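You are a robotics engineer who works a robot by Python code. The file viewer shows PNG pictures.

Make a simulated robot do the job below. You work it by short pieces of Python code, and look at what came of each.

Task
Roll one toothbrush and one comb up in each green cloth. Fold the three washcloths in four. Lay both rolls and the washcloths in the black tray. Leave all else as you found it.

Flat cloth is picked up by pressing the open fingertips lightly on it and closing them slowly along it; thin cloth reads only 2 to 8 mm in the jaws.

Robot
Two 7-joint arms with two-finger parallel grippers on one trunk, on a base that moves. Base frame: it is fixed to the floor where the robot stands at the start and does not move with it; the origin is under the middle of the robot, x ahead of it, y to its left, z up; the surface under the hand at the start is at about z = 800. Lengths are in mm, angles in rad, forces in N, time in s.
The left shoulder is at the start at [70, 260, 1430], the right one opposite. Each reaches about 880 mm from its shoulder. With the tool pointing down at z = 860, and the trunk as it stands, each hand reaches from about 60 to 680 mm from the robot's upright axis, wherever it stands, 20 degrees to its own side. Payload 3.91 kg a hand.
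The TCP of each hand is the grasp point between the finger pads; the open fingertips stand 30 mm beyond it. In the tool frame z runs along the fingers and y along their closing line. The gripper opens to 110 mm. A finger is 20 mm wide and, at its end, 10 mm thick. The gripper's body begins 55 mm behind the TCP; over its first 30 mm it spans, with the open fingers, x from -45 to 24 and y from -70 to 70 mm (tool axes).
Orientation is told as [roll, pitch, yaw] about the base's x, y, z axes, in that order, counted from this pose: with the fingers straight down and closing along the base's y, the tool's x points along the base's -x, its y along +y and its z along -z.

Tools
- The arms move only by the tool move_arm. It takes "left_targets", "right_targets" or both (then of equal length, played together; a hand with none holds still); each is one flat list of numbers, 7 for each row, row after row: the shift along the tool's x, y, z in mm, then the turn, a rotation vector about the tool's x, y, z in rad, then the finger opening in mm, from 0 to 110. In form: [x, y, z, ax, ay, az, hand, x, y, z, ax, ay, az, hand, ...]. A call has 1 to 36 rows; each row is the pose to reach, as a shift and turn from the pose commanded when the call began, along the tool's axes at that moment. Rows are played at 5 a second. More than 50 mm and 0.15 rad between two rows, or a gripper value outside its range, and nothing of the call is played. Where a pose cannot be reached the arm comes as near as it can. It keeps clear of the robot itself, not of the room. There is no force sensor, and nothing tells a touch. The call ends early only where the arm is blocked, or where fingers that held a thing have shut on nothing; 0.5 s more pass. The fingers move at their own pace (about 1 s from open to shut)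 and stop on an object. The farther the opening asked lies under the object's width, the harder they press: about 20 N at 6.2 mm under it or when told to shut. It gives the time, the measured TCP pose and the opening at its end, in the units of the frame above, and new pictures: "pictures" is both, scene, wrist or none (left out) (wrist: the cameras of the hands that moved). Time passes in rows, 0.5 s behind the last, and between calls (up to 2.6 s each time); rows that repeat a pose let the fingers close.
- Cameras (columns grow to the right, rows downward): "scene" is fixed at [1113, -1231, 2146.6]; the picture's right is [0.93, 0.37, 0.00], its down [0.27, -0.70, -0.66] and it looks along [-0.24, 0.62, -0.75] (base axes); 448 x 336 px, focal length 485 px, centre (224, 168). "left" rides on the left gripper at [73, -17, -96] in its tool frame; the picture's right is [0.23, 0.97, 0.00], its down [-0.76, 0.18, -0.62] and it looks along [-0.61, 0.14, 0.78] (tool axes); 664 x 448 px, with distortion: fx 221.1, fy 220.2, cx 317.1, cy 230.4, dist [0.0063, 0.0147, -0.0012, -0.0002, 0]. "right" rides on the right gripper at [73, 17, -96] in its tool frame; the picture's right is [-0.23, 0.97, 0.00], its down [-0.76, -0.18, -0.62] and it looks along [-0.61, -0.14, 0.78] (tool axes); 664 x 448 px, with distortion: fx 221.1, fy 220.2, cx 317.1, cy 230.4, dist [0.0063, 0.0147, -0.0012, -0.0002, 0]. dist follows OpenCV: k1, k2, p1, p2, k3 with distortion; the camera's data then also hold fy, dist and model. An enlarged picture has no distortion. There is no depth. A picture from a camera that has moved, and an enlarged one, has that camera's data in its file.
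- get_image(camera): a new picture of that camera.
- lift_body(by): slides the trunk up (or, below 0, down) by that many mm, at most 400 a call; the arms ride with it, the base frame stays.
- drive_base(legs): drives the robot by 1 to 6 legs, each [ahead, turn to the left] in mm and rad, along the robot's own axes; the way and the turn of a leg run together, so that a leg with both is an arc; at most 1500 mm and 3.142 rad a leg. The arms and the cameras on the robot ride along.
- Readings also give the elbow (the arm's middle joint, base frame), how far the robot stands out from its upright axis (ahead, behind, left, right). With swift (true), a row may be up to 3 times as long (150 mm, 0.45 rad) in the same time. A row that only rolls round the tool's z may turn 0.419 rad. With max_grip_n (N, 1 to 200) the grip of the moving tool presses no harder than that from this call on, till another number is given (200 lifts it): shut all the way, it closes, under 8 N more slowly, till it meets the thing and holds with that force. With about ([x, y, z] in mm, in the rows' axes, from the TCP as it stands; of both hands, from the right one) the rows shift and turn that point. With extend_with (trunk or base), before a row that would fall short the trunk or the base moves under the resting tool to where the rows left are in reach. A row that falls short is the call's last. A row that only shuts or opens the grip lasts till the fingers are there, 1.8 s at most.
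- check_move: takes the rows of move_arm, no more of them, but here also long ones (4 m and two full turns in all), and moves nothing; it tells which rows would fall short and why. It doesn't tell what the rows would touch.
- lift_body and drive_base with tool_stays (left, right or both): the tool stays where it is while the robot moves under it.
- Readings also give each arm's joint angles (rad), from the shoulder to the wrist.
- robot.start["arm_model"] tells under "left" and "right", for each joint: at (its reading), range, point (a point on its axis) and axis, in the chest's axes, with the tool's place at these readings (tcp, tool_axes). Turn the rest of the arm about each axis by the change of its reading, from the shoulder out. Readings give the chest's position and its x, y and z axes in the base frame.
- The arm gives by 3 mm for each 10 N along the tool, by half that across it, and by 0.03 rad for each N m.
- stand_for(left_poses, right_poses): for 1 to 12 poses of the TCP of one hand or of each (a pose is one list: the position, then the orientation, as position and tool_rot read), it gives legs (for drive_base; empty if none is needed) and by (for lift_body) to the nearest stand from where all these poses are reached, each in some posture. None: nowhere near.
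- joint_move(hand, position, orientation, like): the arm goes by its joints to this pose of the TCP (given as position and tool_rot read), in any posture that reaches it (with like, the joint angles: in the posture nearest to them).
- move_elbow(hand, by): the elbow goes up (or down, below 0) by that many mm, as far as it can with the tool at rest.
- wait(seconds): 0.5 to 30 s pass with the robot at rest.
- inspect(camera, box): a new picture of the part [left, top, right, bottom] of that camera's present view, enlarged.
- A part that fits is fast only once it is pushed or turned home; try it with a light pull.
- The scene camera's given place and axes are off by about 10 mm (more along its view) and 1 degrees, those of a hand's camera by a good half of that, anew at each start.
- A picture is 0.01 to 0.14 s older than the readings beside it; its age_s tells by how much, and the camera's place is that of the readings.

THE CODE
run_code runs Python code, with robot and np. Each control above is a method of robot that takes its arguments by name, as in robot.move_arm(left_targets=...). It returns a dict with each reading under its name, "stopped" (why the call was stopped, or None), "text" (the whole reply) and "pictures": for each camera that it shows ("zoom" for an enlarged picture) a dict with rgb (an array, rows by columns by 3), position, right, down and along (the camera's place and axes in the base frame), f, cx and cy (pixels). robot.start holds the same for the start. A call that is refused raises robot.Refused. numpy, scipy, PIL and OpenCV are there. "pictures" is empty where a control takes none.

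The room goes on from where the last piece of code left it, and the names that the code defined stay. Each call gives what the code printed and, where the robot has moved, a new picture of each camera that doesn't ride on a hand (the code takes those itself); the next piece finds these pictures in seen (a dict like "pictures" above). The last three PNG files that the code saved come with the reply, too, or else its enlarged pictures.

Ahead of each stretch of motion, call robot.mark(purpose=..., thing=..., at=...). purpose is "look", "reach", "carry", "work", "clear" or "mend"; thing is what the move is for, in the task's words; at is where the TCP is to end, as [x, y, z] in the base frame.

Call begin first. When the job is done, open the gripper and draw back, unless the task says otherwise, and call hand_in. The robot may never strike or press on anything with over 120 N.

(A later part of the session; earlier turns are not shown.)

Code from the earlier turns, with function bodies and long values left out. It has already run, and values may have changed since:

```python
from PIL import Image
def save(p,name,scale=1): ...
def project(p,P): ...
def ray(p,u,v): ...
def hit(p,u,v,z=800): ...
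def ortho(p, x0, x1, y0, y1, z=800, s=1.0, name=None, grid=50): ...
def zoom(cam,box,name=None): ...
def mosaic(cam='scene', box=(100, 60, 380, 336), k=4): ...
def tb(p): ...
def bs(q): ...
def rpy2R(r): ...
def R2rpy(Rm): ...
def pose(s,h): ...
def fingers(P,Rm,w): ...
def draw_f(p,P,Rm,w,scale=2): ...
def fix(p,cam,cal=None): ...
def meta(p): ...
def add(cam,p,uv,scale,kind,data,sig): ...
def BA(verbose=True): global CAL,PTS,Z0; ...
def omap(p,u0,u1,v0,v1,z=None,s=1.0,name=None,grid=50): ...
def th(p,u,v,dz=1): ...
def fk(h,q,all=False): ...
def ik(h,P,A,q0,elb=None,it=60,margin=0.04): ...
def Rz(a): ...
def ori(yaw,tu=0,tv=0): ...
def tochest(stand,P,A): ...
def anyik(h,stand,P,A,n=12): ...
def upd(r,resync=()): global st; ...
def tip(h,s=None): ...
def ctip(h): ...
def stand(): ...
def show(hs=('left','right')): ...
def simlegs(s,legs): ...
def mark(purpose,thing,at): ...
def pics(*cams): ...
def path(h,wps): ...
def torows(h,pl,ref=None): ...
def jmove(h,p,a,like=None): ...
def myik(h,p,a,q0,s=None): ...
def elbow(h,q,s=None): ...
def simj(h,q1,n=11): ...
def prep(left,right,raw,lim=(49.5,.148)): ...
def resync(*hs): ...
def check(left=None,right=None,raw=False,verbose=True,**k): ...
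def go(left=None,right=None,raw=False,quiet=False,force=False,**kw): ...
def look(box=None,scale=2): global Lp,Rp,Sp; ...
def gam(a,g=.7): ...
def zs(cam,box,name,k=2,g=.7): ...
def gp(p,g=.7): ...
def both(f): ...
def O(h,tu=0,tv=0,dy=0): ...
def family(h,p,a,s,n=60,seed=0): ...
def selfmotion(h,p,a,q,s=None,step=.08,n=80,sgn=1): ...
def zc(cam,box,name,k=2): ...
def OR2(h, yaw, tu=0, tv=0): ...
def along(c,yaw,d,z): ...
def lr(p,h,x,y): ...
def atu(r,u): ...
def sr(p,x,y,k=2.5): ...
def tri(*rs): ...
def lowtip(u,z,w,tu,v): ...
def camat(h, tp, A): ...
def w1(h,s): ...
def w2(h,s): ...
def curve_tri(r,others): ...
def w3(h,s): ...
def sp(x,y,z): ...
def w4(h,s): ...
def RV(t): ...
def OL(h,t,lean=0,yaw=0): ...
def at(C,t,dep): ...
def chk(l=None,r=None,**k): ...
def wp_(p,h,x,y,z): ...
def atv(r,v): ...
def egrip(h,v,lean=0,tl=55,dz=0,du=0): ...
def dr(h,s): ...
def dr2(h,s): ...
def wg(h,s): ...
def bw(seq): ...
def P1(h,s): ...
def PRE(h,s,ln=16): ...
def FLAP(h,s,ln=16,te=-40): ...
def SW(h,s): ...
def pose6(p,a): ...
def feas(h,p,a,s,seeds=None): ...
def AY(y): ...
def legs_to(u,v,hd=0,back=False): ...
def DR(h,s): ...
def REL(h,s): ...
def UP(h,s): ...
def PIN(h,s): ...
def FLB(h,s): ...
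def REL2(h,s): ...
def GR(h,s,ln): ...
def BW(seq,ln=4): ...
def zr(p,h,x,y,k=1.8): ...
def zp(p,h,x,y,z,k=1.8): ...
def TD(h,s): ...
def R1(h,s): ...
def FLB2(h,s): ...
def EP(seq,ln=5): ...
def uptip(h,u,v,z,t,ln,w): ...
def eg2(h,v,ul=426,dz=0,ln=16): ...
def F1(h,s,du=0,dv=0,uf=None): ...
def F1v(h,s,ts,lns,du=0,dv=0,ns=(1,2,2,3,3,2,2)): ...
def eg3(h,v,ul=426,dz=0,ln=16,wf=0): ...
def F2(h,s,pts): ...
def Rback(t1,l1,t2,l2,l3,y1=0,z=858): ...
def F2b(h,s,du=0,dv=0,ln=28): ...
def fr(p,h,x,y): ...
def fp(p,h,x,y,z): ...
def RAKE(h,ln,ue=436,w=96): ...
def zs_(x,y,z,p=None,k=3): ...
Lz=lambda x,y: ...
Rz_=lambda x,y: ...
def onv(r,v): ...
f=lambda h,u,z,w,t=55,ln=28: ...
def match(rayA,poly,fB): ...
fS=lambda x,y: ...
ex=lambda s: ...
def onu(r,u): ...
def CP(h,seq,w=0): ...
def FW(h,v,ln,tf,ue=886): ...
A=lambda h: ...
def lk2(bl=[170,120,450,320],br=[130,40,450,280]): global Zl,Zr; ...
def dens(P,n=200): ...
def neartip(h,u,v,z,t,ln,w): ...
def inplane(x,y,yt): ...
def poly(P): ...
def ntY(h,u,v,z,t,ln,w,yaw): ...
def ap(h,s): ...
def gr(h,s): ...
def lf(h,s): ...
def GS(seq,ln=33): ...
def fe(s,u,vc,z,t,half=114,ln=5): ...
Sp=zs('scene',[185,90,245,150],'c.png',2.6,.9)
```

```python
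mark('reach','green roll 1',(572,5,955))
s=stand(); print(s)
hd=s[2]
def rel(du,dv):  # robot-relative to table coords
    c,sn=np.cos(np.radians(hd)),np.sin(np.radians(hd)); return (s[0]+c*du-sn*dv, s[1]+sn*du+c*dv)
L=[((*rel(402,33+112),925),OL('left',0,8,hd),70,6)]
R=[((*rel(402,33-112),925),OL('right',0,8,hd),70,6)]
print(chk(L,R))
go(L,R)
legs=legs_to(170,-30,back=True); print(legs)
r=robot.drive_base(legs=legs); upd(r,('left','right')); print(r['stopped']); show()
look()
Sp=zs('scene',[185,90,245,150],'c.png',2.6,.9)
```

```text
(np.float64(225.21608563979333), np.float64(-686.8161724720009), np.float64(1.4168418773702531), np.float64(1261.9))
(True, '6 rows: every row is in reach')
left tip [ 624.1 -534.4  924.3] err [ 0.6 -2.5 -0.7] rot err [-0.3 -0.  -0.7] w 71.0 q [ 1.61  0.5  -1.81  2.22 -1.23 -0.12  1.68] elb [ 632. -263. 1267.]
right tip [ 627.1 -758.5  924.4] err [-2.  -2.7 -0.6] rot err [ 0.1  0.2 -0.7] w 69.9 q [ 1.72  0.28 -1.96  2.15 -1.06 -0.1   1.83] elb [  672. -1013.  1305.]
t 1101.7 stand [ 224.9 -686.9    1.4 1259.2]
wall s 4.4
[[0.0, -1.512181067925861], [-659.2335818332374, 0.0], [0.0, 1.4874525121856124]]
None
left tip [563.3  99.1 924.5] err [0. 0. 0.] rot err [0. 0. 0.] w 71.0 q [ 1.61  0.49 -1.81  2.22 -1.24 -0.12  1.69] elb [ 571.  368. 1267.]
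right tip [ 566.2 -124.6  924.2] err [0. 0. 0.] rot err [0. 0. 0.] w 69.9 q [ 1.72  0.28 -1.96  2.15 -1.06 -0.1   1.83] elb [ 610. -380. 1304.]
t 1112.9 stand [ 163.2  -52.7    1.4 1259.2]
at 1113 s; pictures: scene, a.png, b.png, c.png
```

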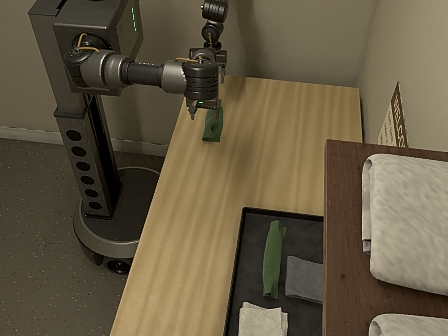

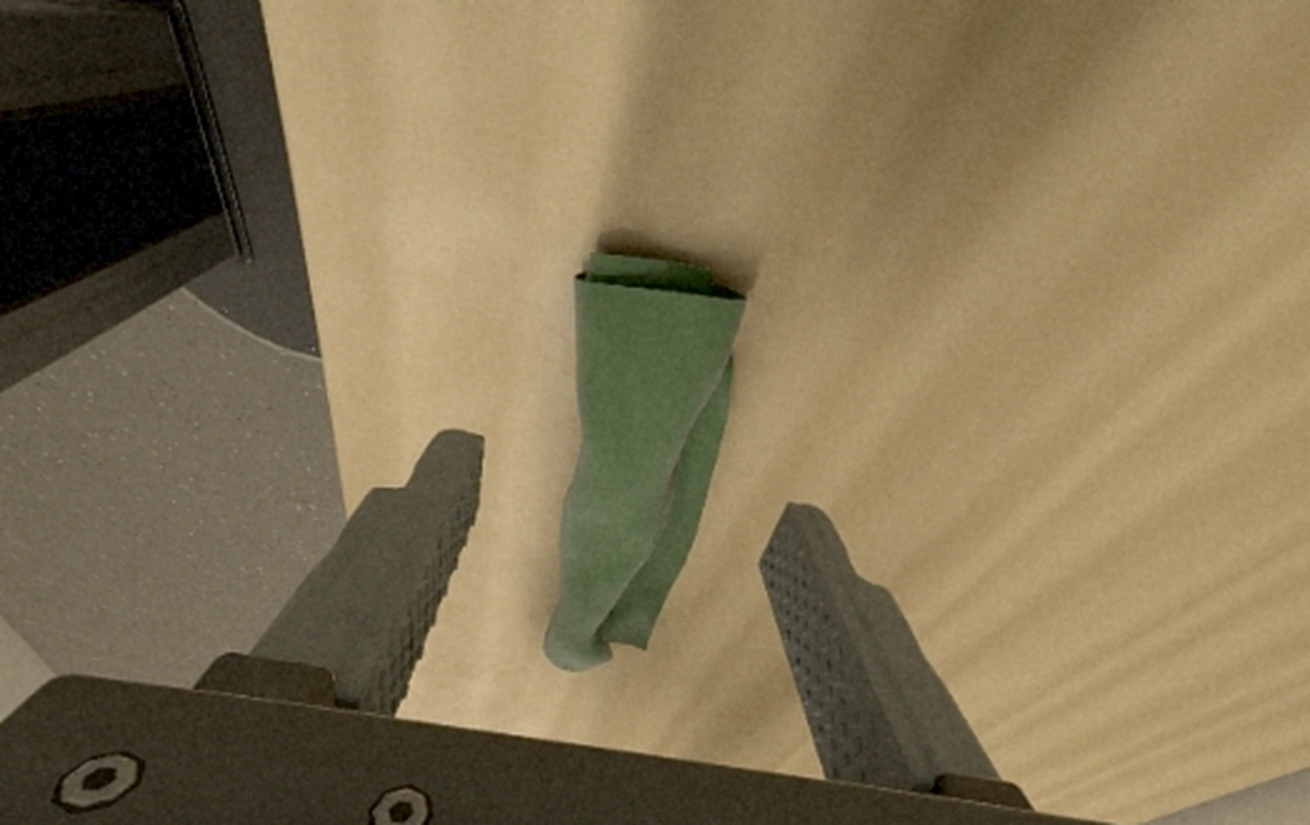

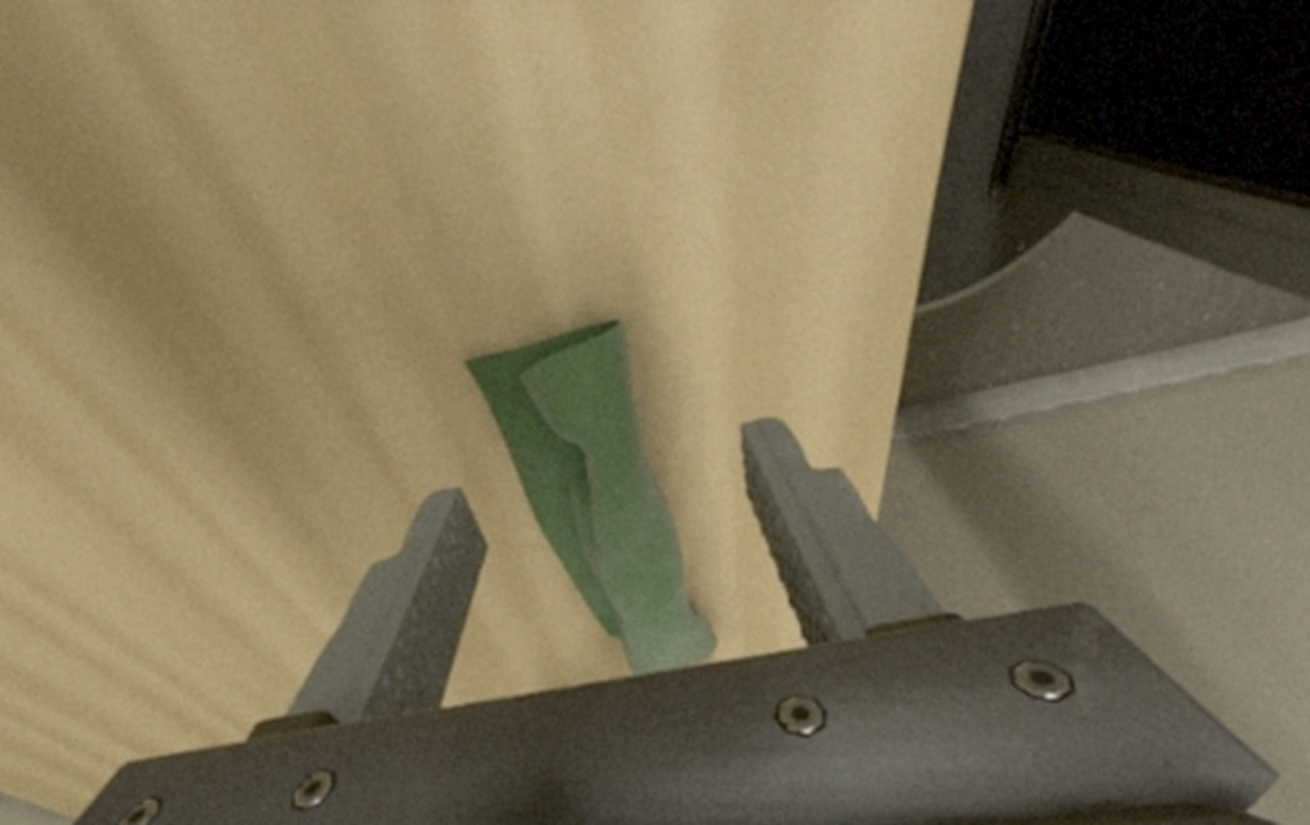

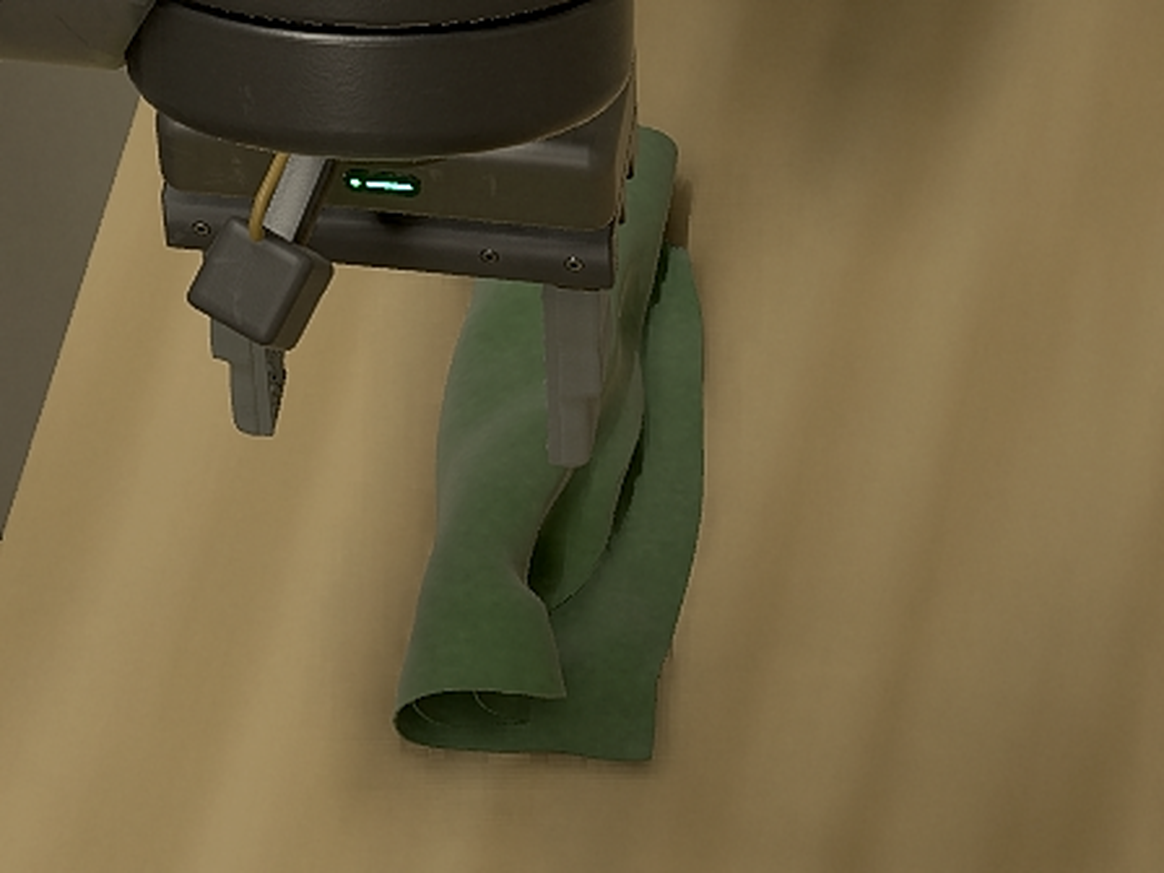

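```python
Zl=zs('left',[265,85,405,280],'a.png',1.8,.6)
Zr=zs('right',[235,115,385,280],'b.png',1.8,.6)
Sq=zs('scene',[200,126,226,146],'c.png',2.6,.6)
```

```text
at 1113 s; pictures: a.png, b.png, c.png
```

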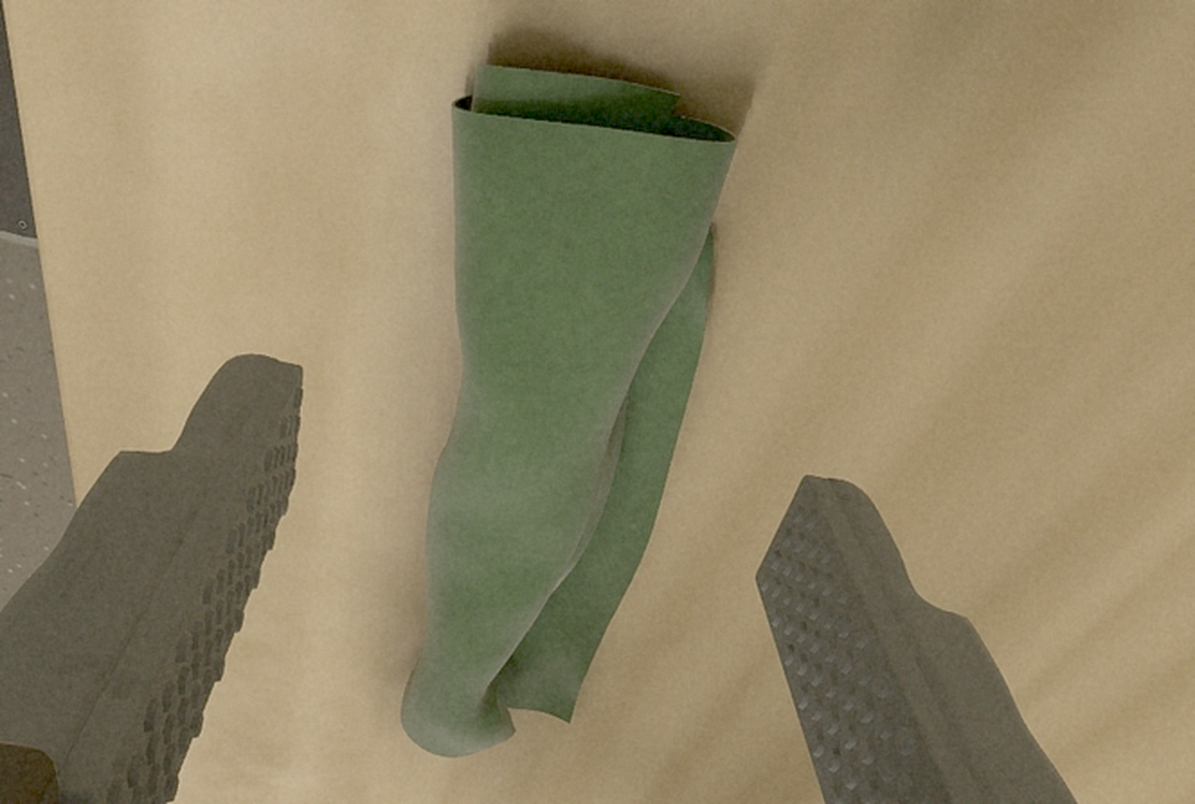

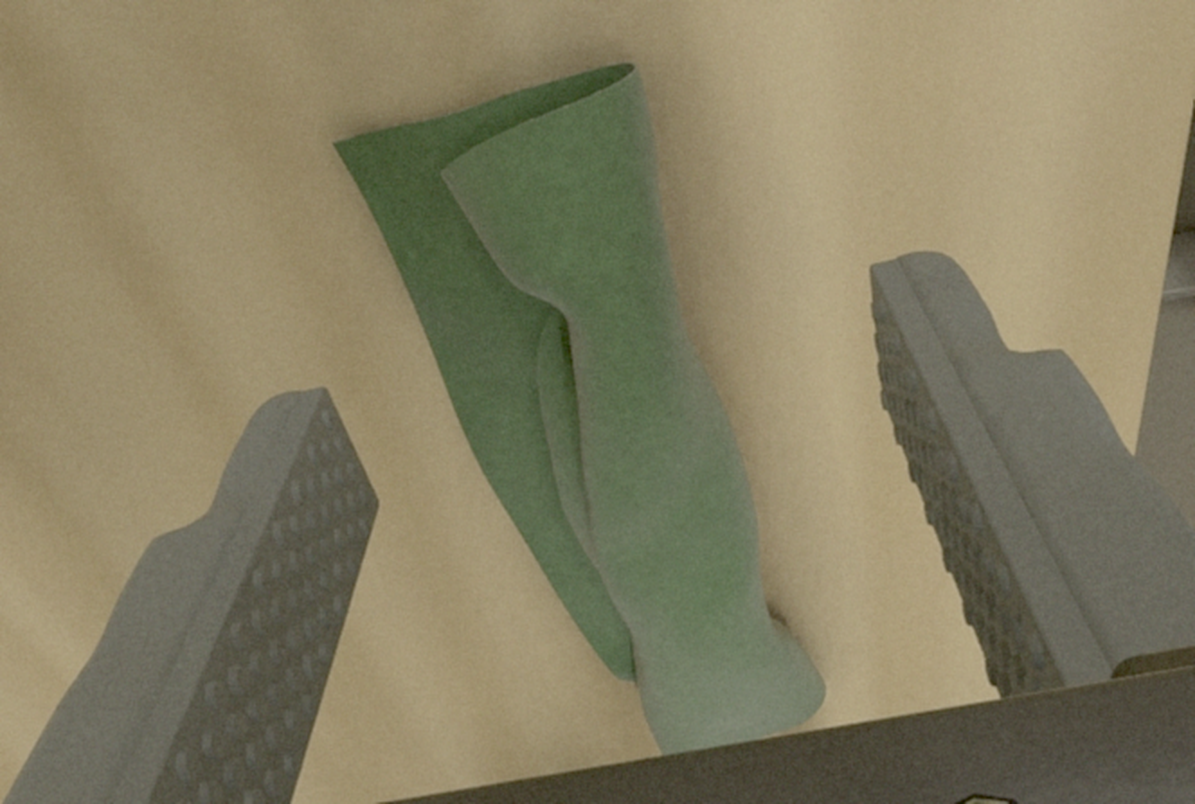

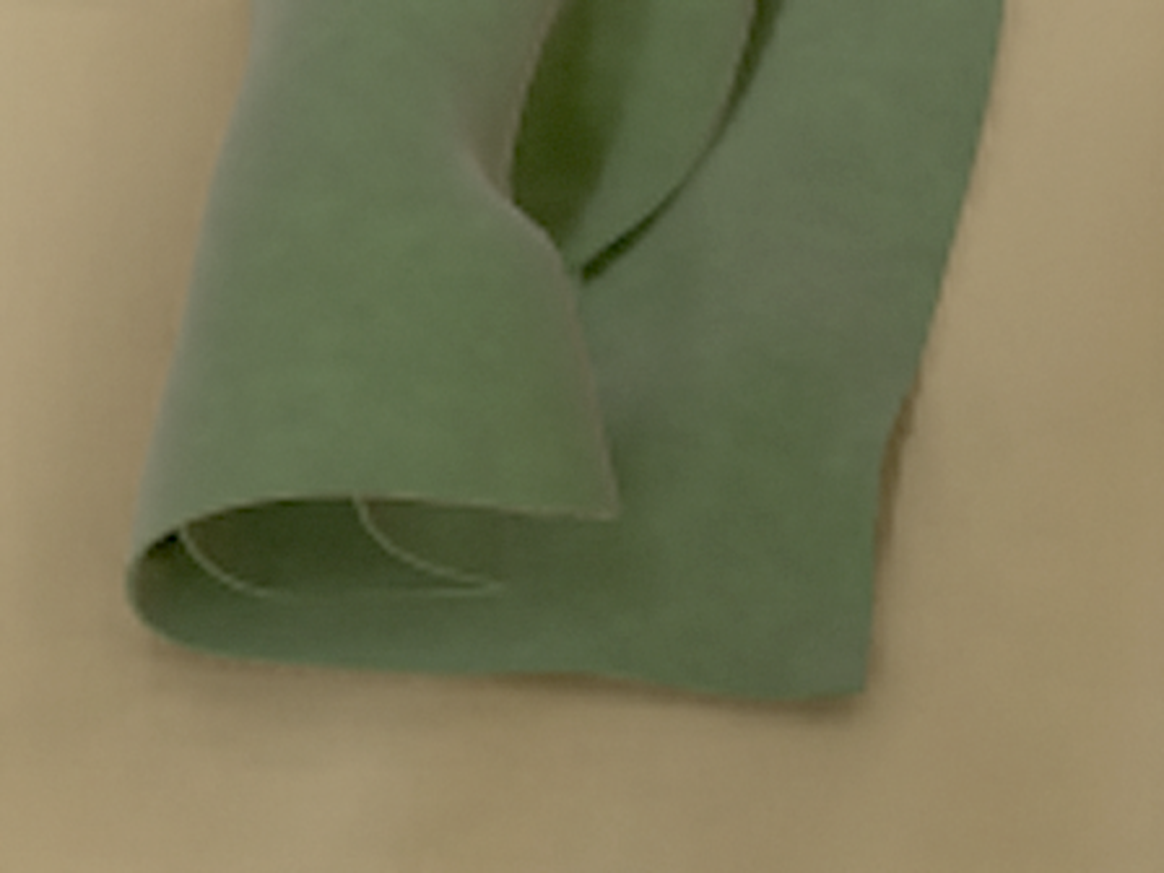

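```python
def T2(a,b): 
    return tri(a,b)
try:
    print('tail R',tri(zr(Zr,'right',334,143),zr(Zl,'left',571,722)))
    print('crease R',tri(zr(Zr,'right',442,173),zr(Zl,'left',514,737)))
except Exception as e: print(e)
for n,p,z in [('tailR',(334,143),801),('creaseR',(442,173),822),('rearR',(634,66),808),('dent',(565,310),825),('lip start',(550,320),806),('lip',(540,400),806),('rear',(680,320),808),('rear2',(755,520),808)]:
    print(n,zp(Zr,'right',*p,z))
for n,p,z in [('outer rear',(453,105),810),('outer front',(736,140),812),('inner rear',(480,65),808),('inner front',(680,95),803),('tailL',(712,225),801),('top mid',(590,123),822),('waist r',(462,380),810),('waist f',(640,360),815),('bulge',(428,520),810)]:
    print(n,zp(Zl,'left',*p,z))
```

```text
tail R (array([ 626.3, -116.2,  801.6]), [0.0, 0.0])
crease R (array([ 601.5, -111. ,  817.7]), [0.1, 0.1])
tailR [ 626.5 -115.9  801. ]
creaseR [ 600.6 -112.9  822. ]
rearR [ 557.3 -119.4  808. ]
dent [583.7 -76.4 825. ]
lip start [591.2 -62.8 806. ]
lip [600.4 -39.3 806. ]
rear [559.3 -56.1 808. ]
rear2 [550.2  18.  808. ]
outer rear [536.4 108.8 810. ]
outer front [599.3 117.9 812. ]
inner rear [540.6 117.5 808. ]
inner front [585.7 121.1 803. ]
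tailL [604.3  94.3 801. ]
top mid [565.6 116.5 822. ]
waist r [551.4  39.7 810. ]
waist f [595.8  61.1 815. ]
bulge [550.4 -13.9 810. ]
at 1113 s; pictures: none, as the robot has not moved
```

```python
s=stand()
for ln in (25,30,35):
    ql=feas('left',(568,140,822),OL('left',0,ln),s); qr=feas('right',(579,-140,822),OL('right',0,ln),s)
    print(ln,ql,elbow('left',ql).round(),qr,elbow('right',qr).round())
L=[((568,142,870),OL('left',0,22),82,3),((568,140,820),OL('left',0,34),82,3)]
R=[((579,-142,870),OL('right',0,22),70,3),((579,-140,820),OL('right',0,34),70,3)]
print(chk(L,R))
```

```text
25 [ 1.27  0.82 -1.81  2.02 -0.84 -0.17  1.03] [ 486.  471. 1169.] [ 1.39  0.56 -1.99  2.   -0.71 -0.26  1.29] [ 571. -480. 1187.]
30 [ 1.23  0.87 -1.79  2.   -0.76 -0.11  0.94] [ 470.  484. 1164.] [ 1.35  0.62 -1.98  2.   -0.62 -0.23  1.19] [ 558. -501. 1176.]
35 [ 1.19  0.91 -1.77  1.97 -0.69 -0.03  0.87] [ 456.  494. 1158.] [ 1.3   0.68 -1.96  1.99 -0.54 -0.18  1.1 ] [ 542. -520. 1164.]
(True, '6 rows: every row is in reach')
at 1113 s; pictures: scene
```

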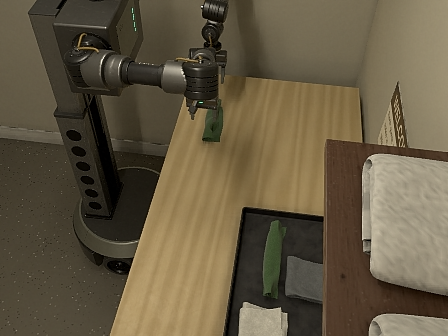

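```python
mark('reach','green roll 1',(579,-99,833))
L=[((568,113,870),OL('left',-2,5),84,3),((568,113,845),OL('left',-2,5),84,3)]
R=[((579,-146,870),OL('right',0,25),68,3),((579,-146,822),OL('right',0,42),68,3)]
print(chk(L,R))
go(L,R)
Zr=zs('right',[240,130,390,260],'b.png',1.8,.45)
Zl=zs('left',[240,90,420,280],'a.png',1.8,.5)
```

```text
(True, '6 rows: every row is in reach')
left tip [568.2 113.2 845.3] err [0.2 0.2 0.3] rot err [-0.2  0.2 -0.1] w 84.0 q [ 1.46  0.47 -1.88  2.04 -1.2  -0.21  1.5 ] elb [ 571.  362. 1209.]
right tip [ 579.6 -146.5  821.7] err [ 0.6 -0.5 -0.3] rot err [-0.1 -0.1 -0.4] w 66.8 q [ 1.24  0.75 -1.96  1.96 -0.41 -0.09  0.99] elb [ 520. -544. 1153.]
t 1114.6 stand [ 163.3  -52.9    1.3 1259.1]
wall s 1.8
at 1115 s; pictures: scene, b.png, a.png
```

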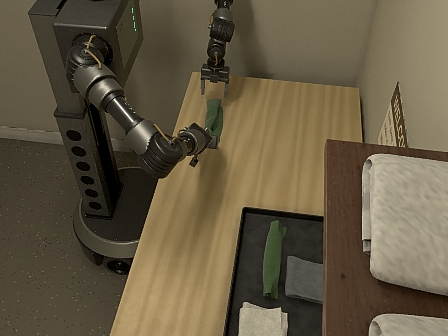

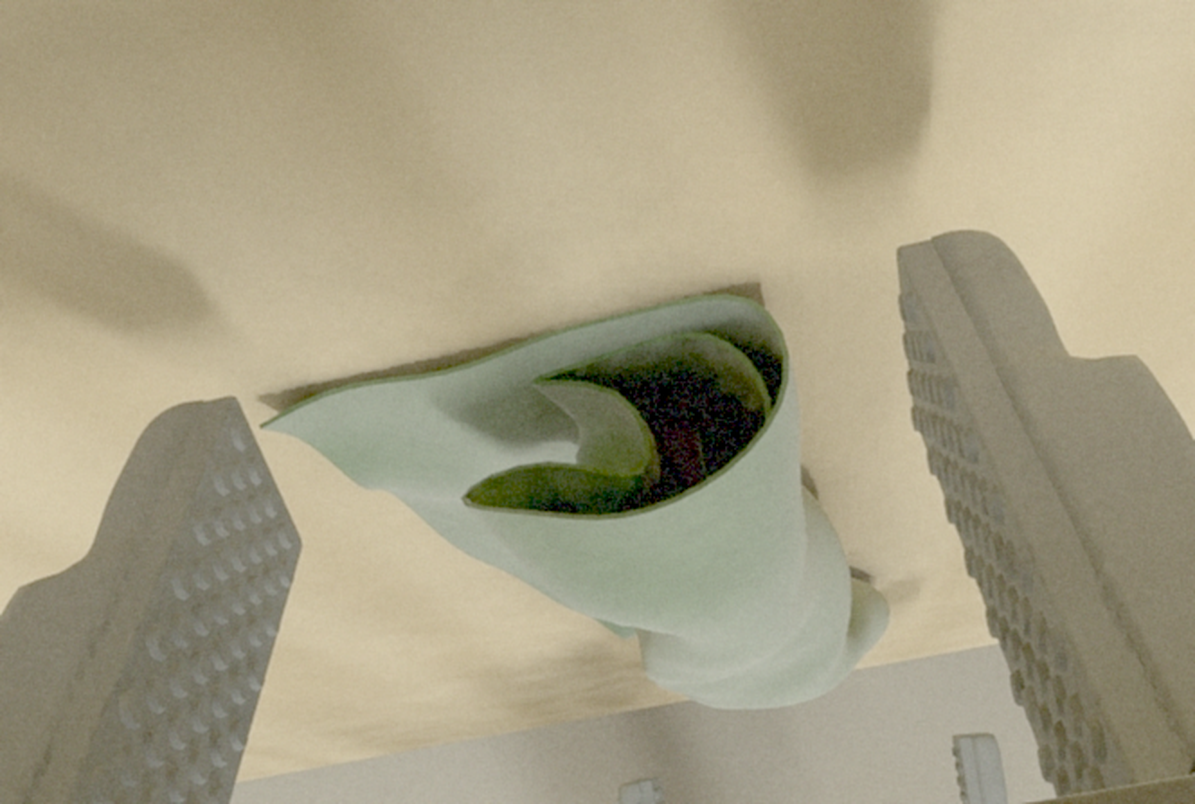

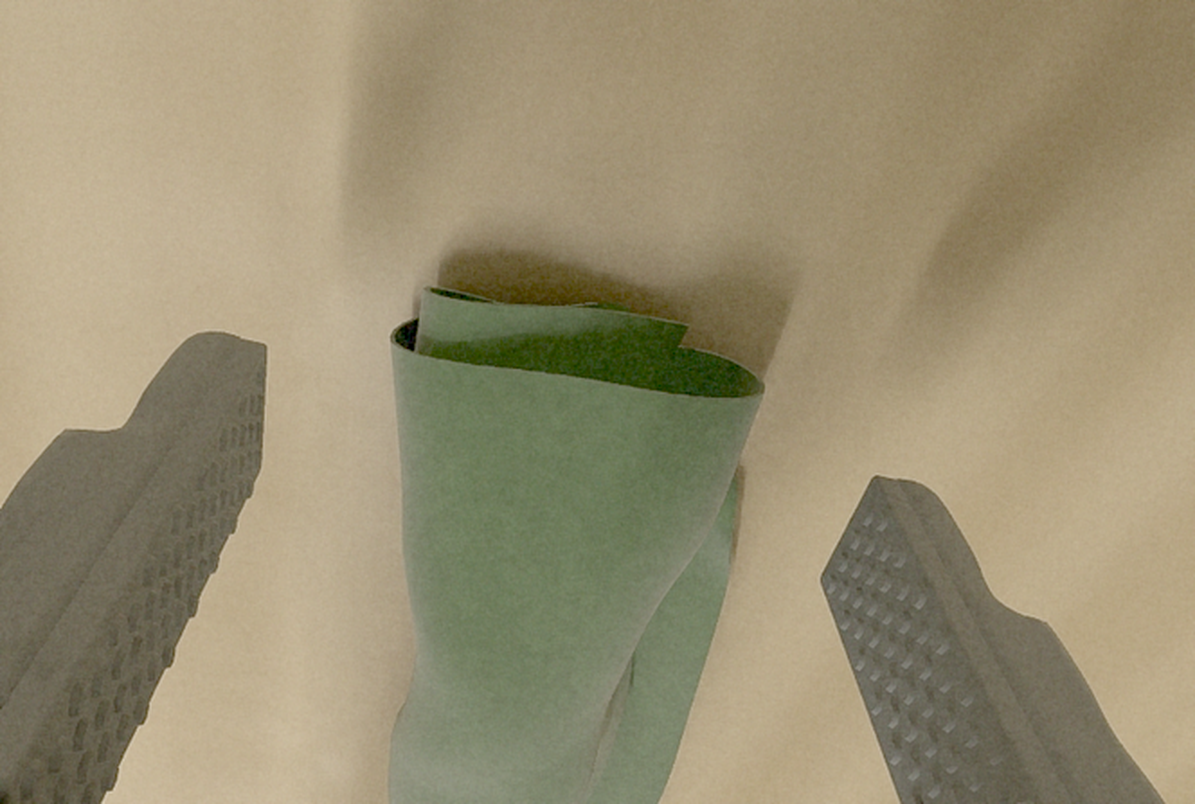

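```python
import cv2
ims=[]
for i in range(6):
    Zi=zoom('right',[300,168,360,218]); ims.append(Zi['rgb'].astype(float))
print([np.abs(ims[0]-m).mean().round(2) for m in ims])
m=np.mean(ims,0); m=cv2.GaussianBlur(m,(0,0),2.0)
a=np.clip((m/60.)**.6*255,0,255).astype(np.uint8)
Image.fromarray(a).resize((int(a.shape[1]*1.8),int(a.shape[0]*1.8)),Image.LANCZOS).save('b.png')
Zl0=Zl
Zs=zs('scene',[195,92,240,126],'c.png',2.6,.7)
```

```text
[np.float64(0.0), np.float64(3.94), np.float64(7.11), np.float64(3.97), np.float64(6.27), np.float64(6.29)]
at 1115 s; pictures: b.png, c.png
```

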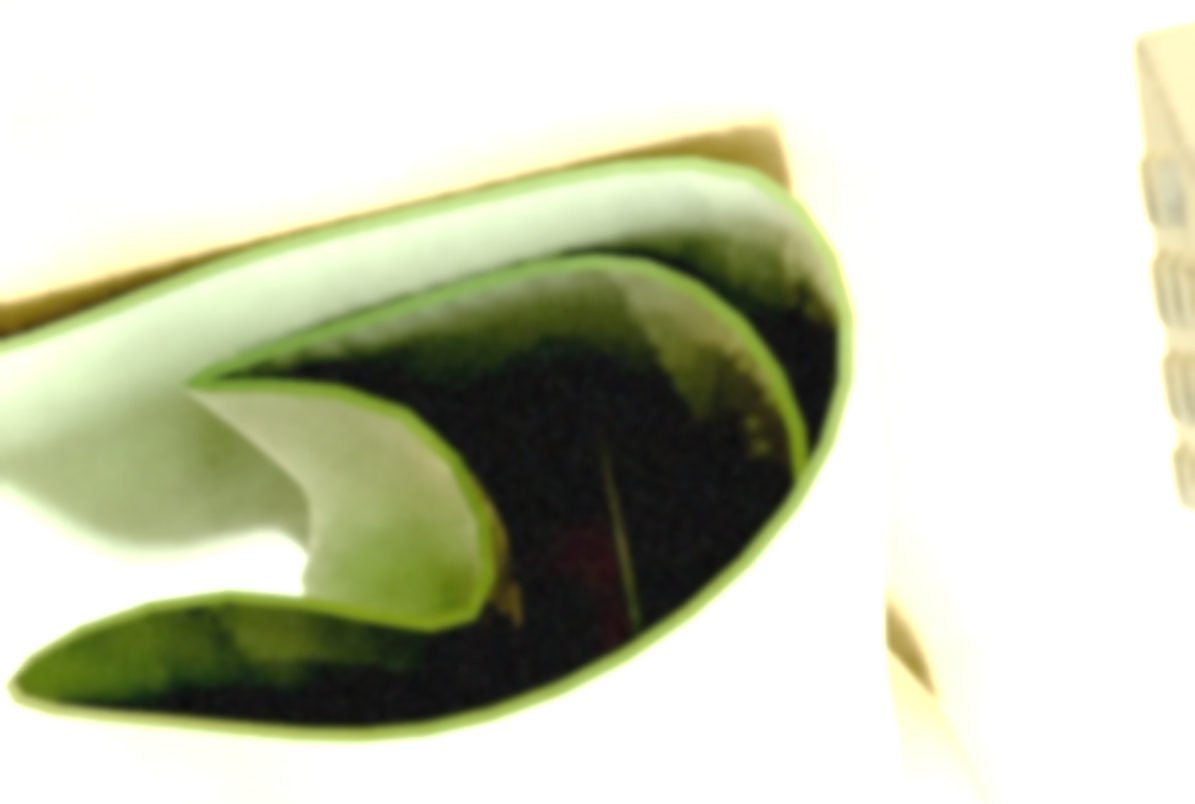

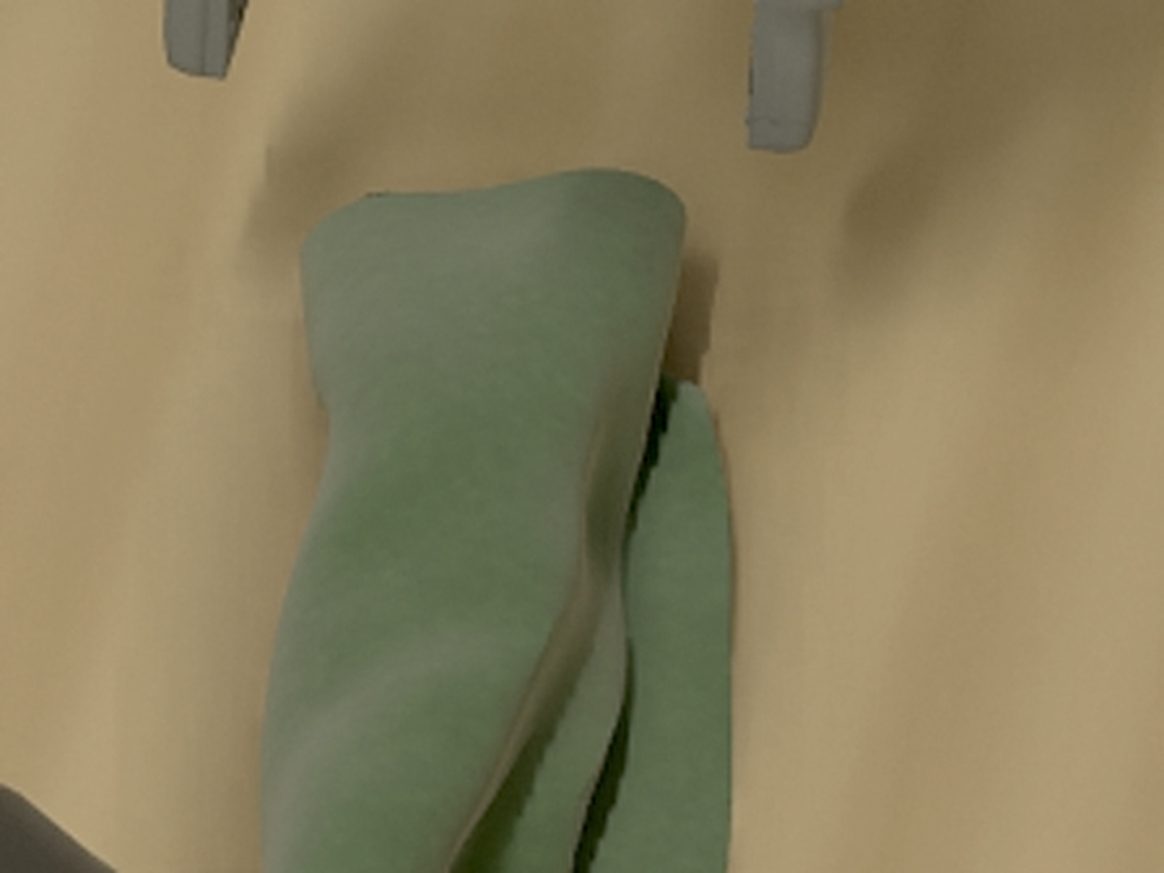

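```python
for n,p in [('red',(578,555)),('red low',(578,525)),('inner edge a',(603,450)),('inner edge b',(637,625)),('bottom2',(600,258)),('lip',(192,383)),('rear2',(800,450))]:
    o,d=zr(Zi,'right',*p)
    print(n,[(o+d*(z-o[2])/d[2]).round(0) for z in (804,808,812,816,820)])
print(o)
# left end from two left-camera views
for n,p,z in [('outer rear',(392,338),815),('outer front',(764,388),818),('inner rear',(428,290),812),('inner corner',(688,325),812),('tailL',(735,475),801)]:
    print(n,zp(Zl,'left',*p,z))
print(tri(zr(Zl,'left',764,388),zr(Zs,'scene',685,210,2.6)))
print(tri(zr(Zl,'left',392,338),zr(Zs,'scene',302,255,2.6)))
S0=robot.start['pictures']['scene']['rgb']; Image.fromarray(S0).resize((1344,1008),Image.LANCZOS).save('c.png')
```

```text
red [array([575., -67., 804.]), array([574., -80., 808.]), array([573., -93., 812.]), array([ 572., -106.,  816.]), array([ 571., -119.,  820.])]
red low [array([574., -73., 804.]), array([573., -86., 808.]), array([572., -98., 812.]), array([ 572., -111.,  816.]), array([ 571., -123.,  820.])]
inner edge a [array([571., -86., 804.]), array([570., -98., 808.]), array([ 570., -109.,  812.]), array([ 569., -121.,  816.]), array([ 569., -133.,  820.])]
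inner edge b [array([573., -49., 804.]), array([572., -63., 808.]), array([571., -77., 812.]), array([571., -91., 816.]), array([ 570., -105.,  820.])]
bottom2 [array([ 568., -114.,  804.]), array([ 568., -124.,  808.]), array([ 567., -134.,  812.]), array([ 567., -144.,  816.]), array([ 566., -154.,  820.])]
lip [array([ 590., -110.,  804.]), array([ 588., -120.,  808.]), array([ 586., -130.,  812.]), array([ 585., -140.,  816.]), array([ 583., -151.,  820.])]
rear2 [array([560., -78., 804.]), array([560., -91., 808.]), array([ 560., -103.,  812.]), array([ 560., -115.,  816.]), array([ 560., -127.,  820.])]
[ 560.96 -280.02  870.46]
outer rear [536.7 112.1 815. ]
outer front [597.5 120.7 818. ]
inner rear [541.1 120.4 812. ]
inner corner [583.3 125.2 812. ]
tailL [604.8  92.2 801. ]
(array([598.4, 119.4, 815.5]), [0.0, 0.0])
(array([536. , 107.8, 807.5]), [0.2, 0.2])
at 1115 s; pictures: c.png
```

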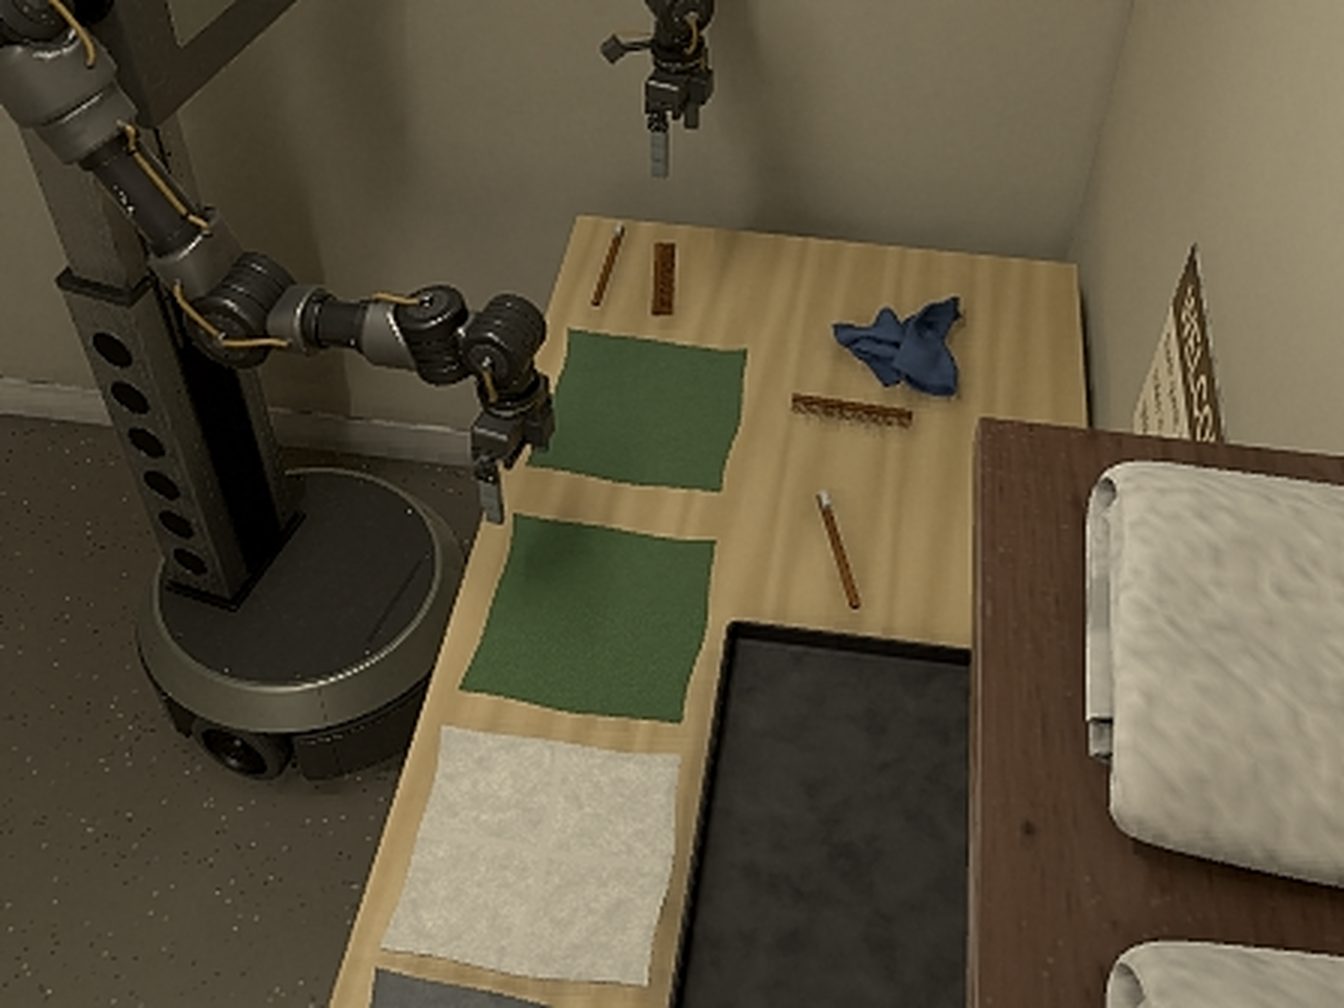

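```python
P0=robot.start['pictures']['scene']
def q0(x,y,z): return zp(P0,'scene',x,y,z,3.0)
for a,b in [((596,305,803),(621,226,815)),((856,606,803),(822,492,815)),((663,243,803),(662,315,803)),((793,402,806),(912,415,806)),((568,330,800),(747,350,800)),((747,350,800),(722,491,800)),((514,514,800),(716,541,800)),((716,541,800),(681,722,800))]:
    A_,B_=q0(*a),q0(*b); print(A_,B_,np.linalg.norm((A_-B_)[:2]).round())
```

```text
[501.7 109.4 803. ] [509.4 278.7 815. ] 169.0
[ 898.6 -376.6  803. ] [ 845.5 -212.6  815. ] 172.0
[575.  263.5 803. ] [597.4 102.4 803. ] 163.0
[795.6 -48.3 806. ] [952.9 -49.  806. ] 157.0
[471.8  54.2 800. ] [723.6  51.1 800. ] 252.0
[723.6  51.1 800. ] [ 721. -216.  800.] 267.0
[ 470.8 -293.2  800. ] [ 723.7 -299.3  800. ] 253.0
[ 723.7 -299.3  800. ] [ 717.6 -564.8  800. ] 266.0
at 1115 s; pictures: none, as the robot has not moved
```

```python
UU={'left':567.5,'right':579}; VV={'left':111,'right':-103}; ZO={'left':0,'right':1}
L=[((567.5,111,822),OL('left',-2,5),80,5),((567.5,111,803),OL('left',-2,5),76,2)]
R=[((579,-104,820),OL('right',-2,9),66,5),((579,-103,804),OL('right',-2,5),62,2)]
print(chk(L,R))
go(L,R)
Zl=zs('left',[240,90,420,280],'a.png',1.8,.6)
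Zr=zs('right',[230,90,410,280],'b.png',1.8,.6)
Sp=zs('scene',[185,90,245,150],'c.png',2.6,.9)
```

```text
(True, '8 rows: every row is in reach')
left tip [567.5 111.1 803.1] err [-0.   0.1  0.1] rot err [-0.1  0.2 -0.1] w 76.2 q [ 1.38  0.45 -1.93  1.95 -1.13 -0.27  1.43] elb [ 568.  356. 1181.]
right tip [ 579.1 -103.4  803.8] err [ 0.1 -0.4 -0.2] rot err [-0.   0.1 -0.1] w 60.8 q [ 1.47  0.16 -2.04  1.82 -1.02 -0.19  1.64] elb [ 614. -336. 1205.]
t 1117.1 stand [ 163.4  -53.1    1.3 1258.3]
wall s 6.1
at 1117 s; pictures: scene, a.png, b.png, c.png
```

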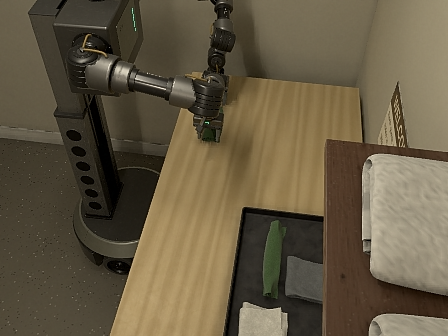

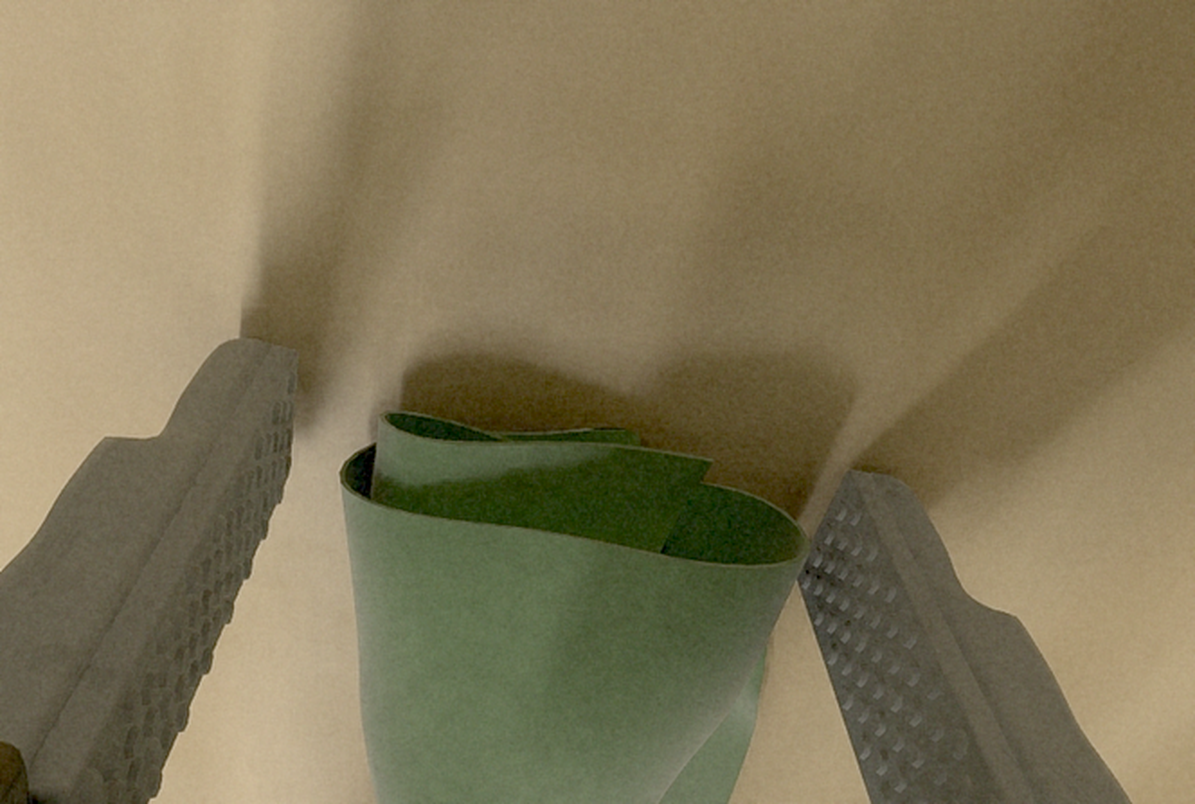

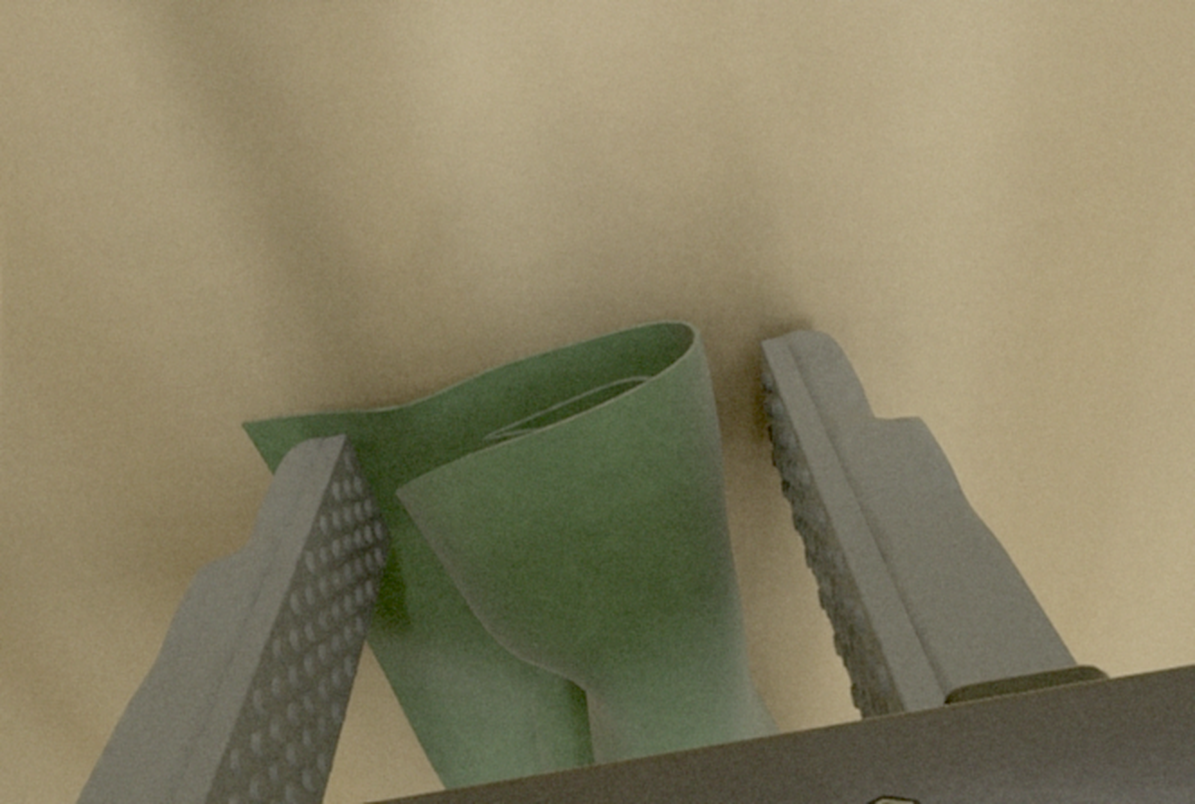

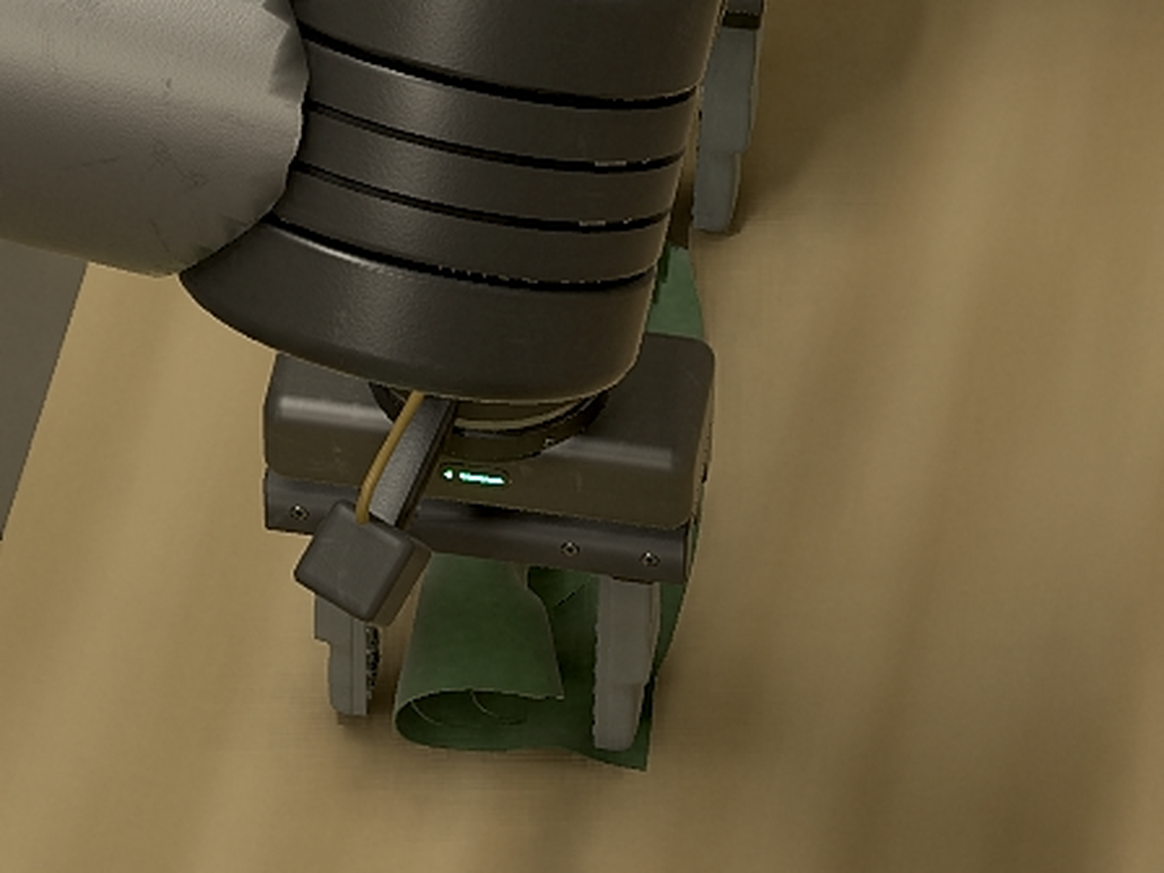

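```python
VV={'left':109.5,'right':-102}
L=[((567.5,110,803),OL('left',-2,5),6,10),((567.5,109.5,803.5),OL('left',-2,5),0,2)]
R=[((579,-102.5,804),OL('right',-2,5),6,10),((579,-102,804.5),OL('right',-2,5),0,2)]
go(L,R,max_grip_n=12)
Zl=zs('left',[240,90,420,280],'a.png',1.8,.6)
Zr=zs('right',[230,90,410,280],'b.png',1.8,.6)
Sp=zs('scene',[185,90,245,150],'c.png',2.6,.9)
```

```text
left tip [567.4 109.9 804.2] err [-0.1  0.4  0.7] rot err [-0.1 -0.  -0.1] w 8.1 q [ 1.38  0.45 -1.92  1.96 -1.14 -0.27  1.43] elb [ 569.  355. 1181.]
right tip [ 578.7 -103.   805.2] err [-0.3 -1.   0.7] rot err [-0.1  0.2 -0.1] w 7.8 q [ 1.47  0.16 -2.04  1.82 -1.03 -0.18  1.64] elb [ 614. -336. 1205.]
t 1123.0 stand [ 162.7  -53.1    1.3 1258.3]
wall s 23.7
at 1123 s; pictures: scene, a.png, b.png, c.png
```

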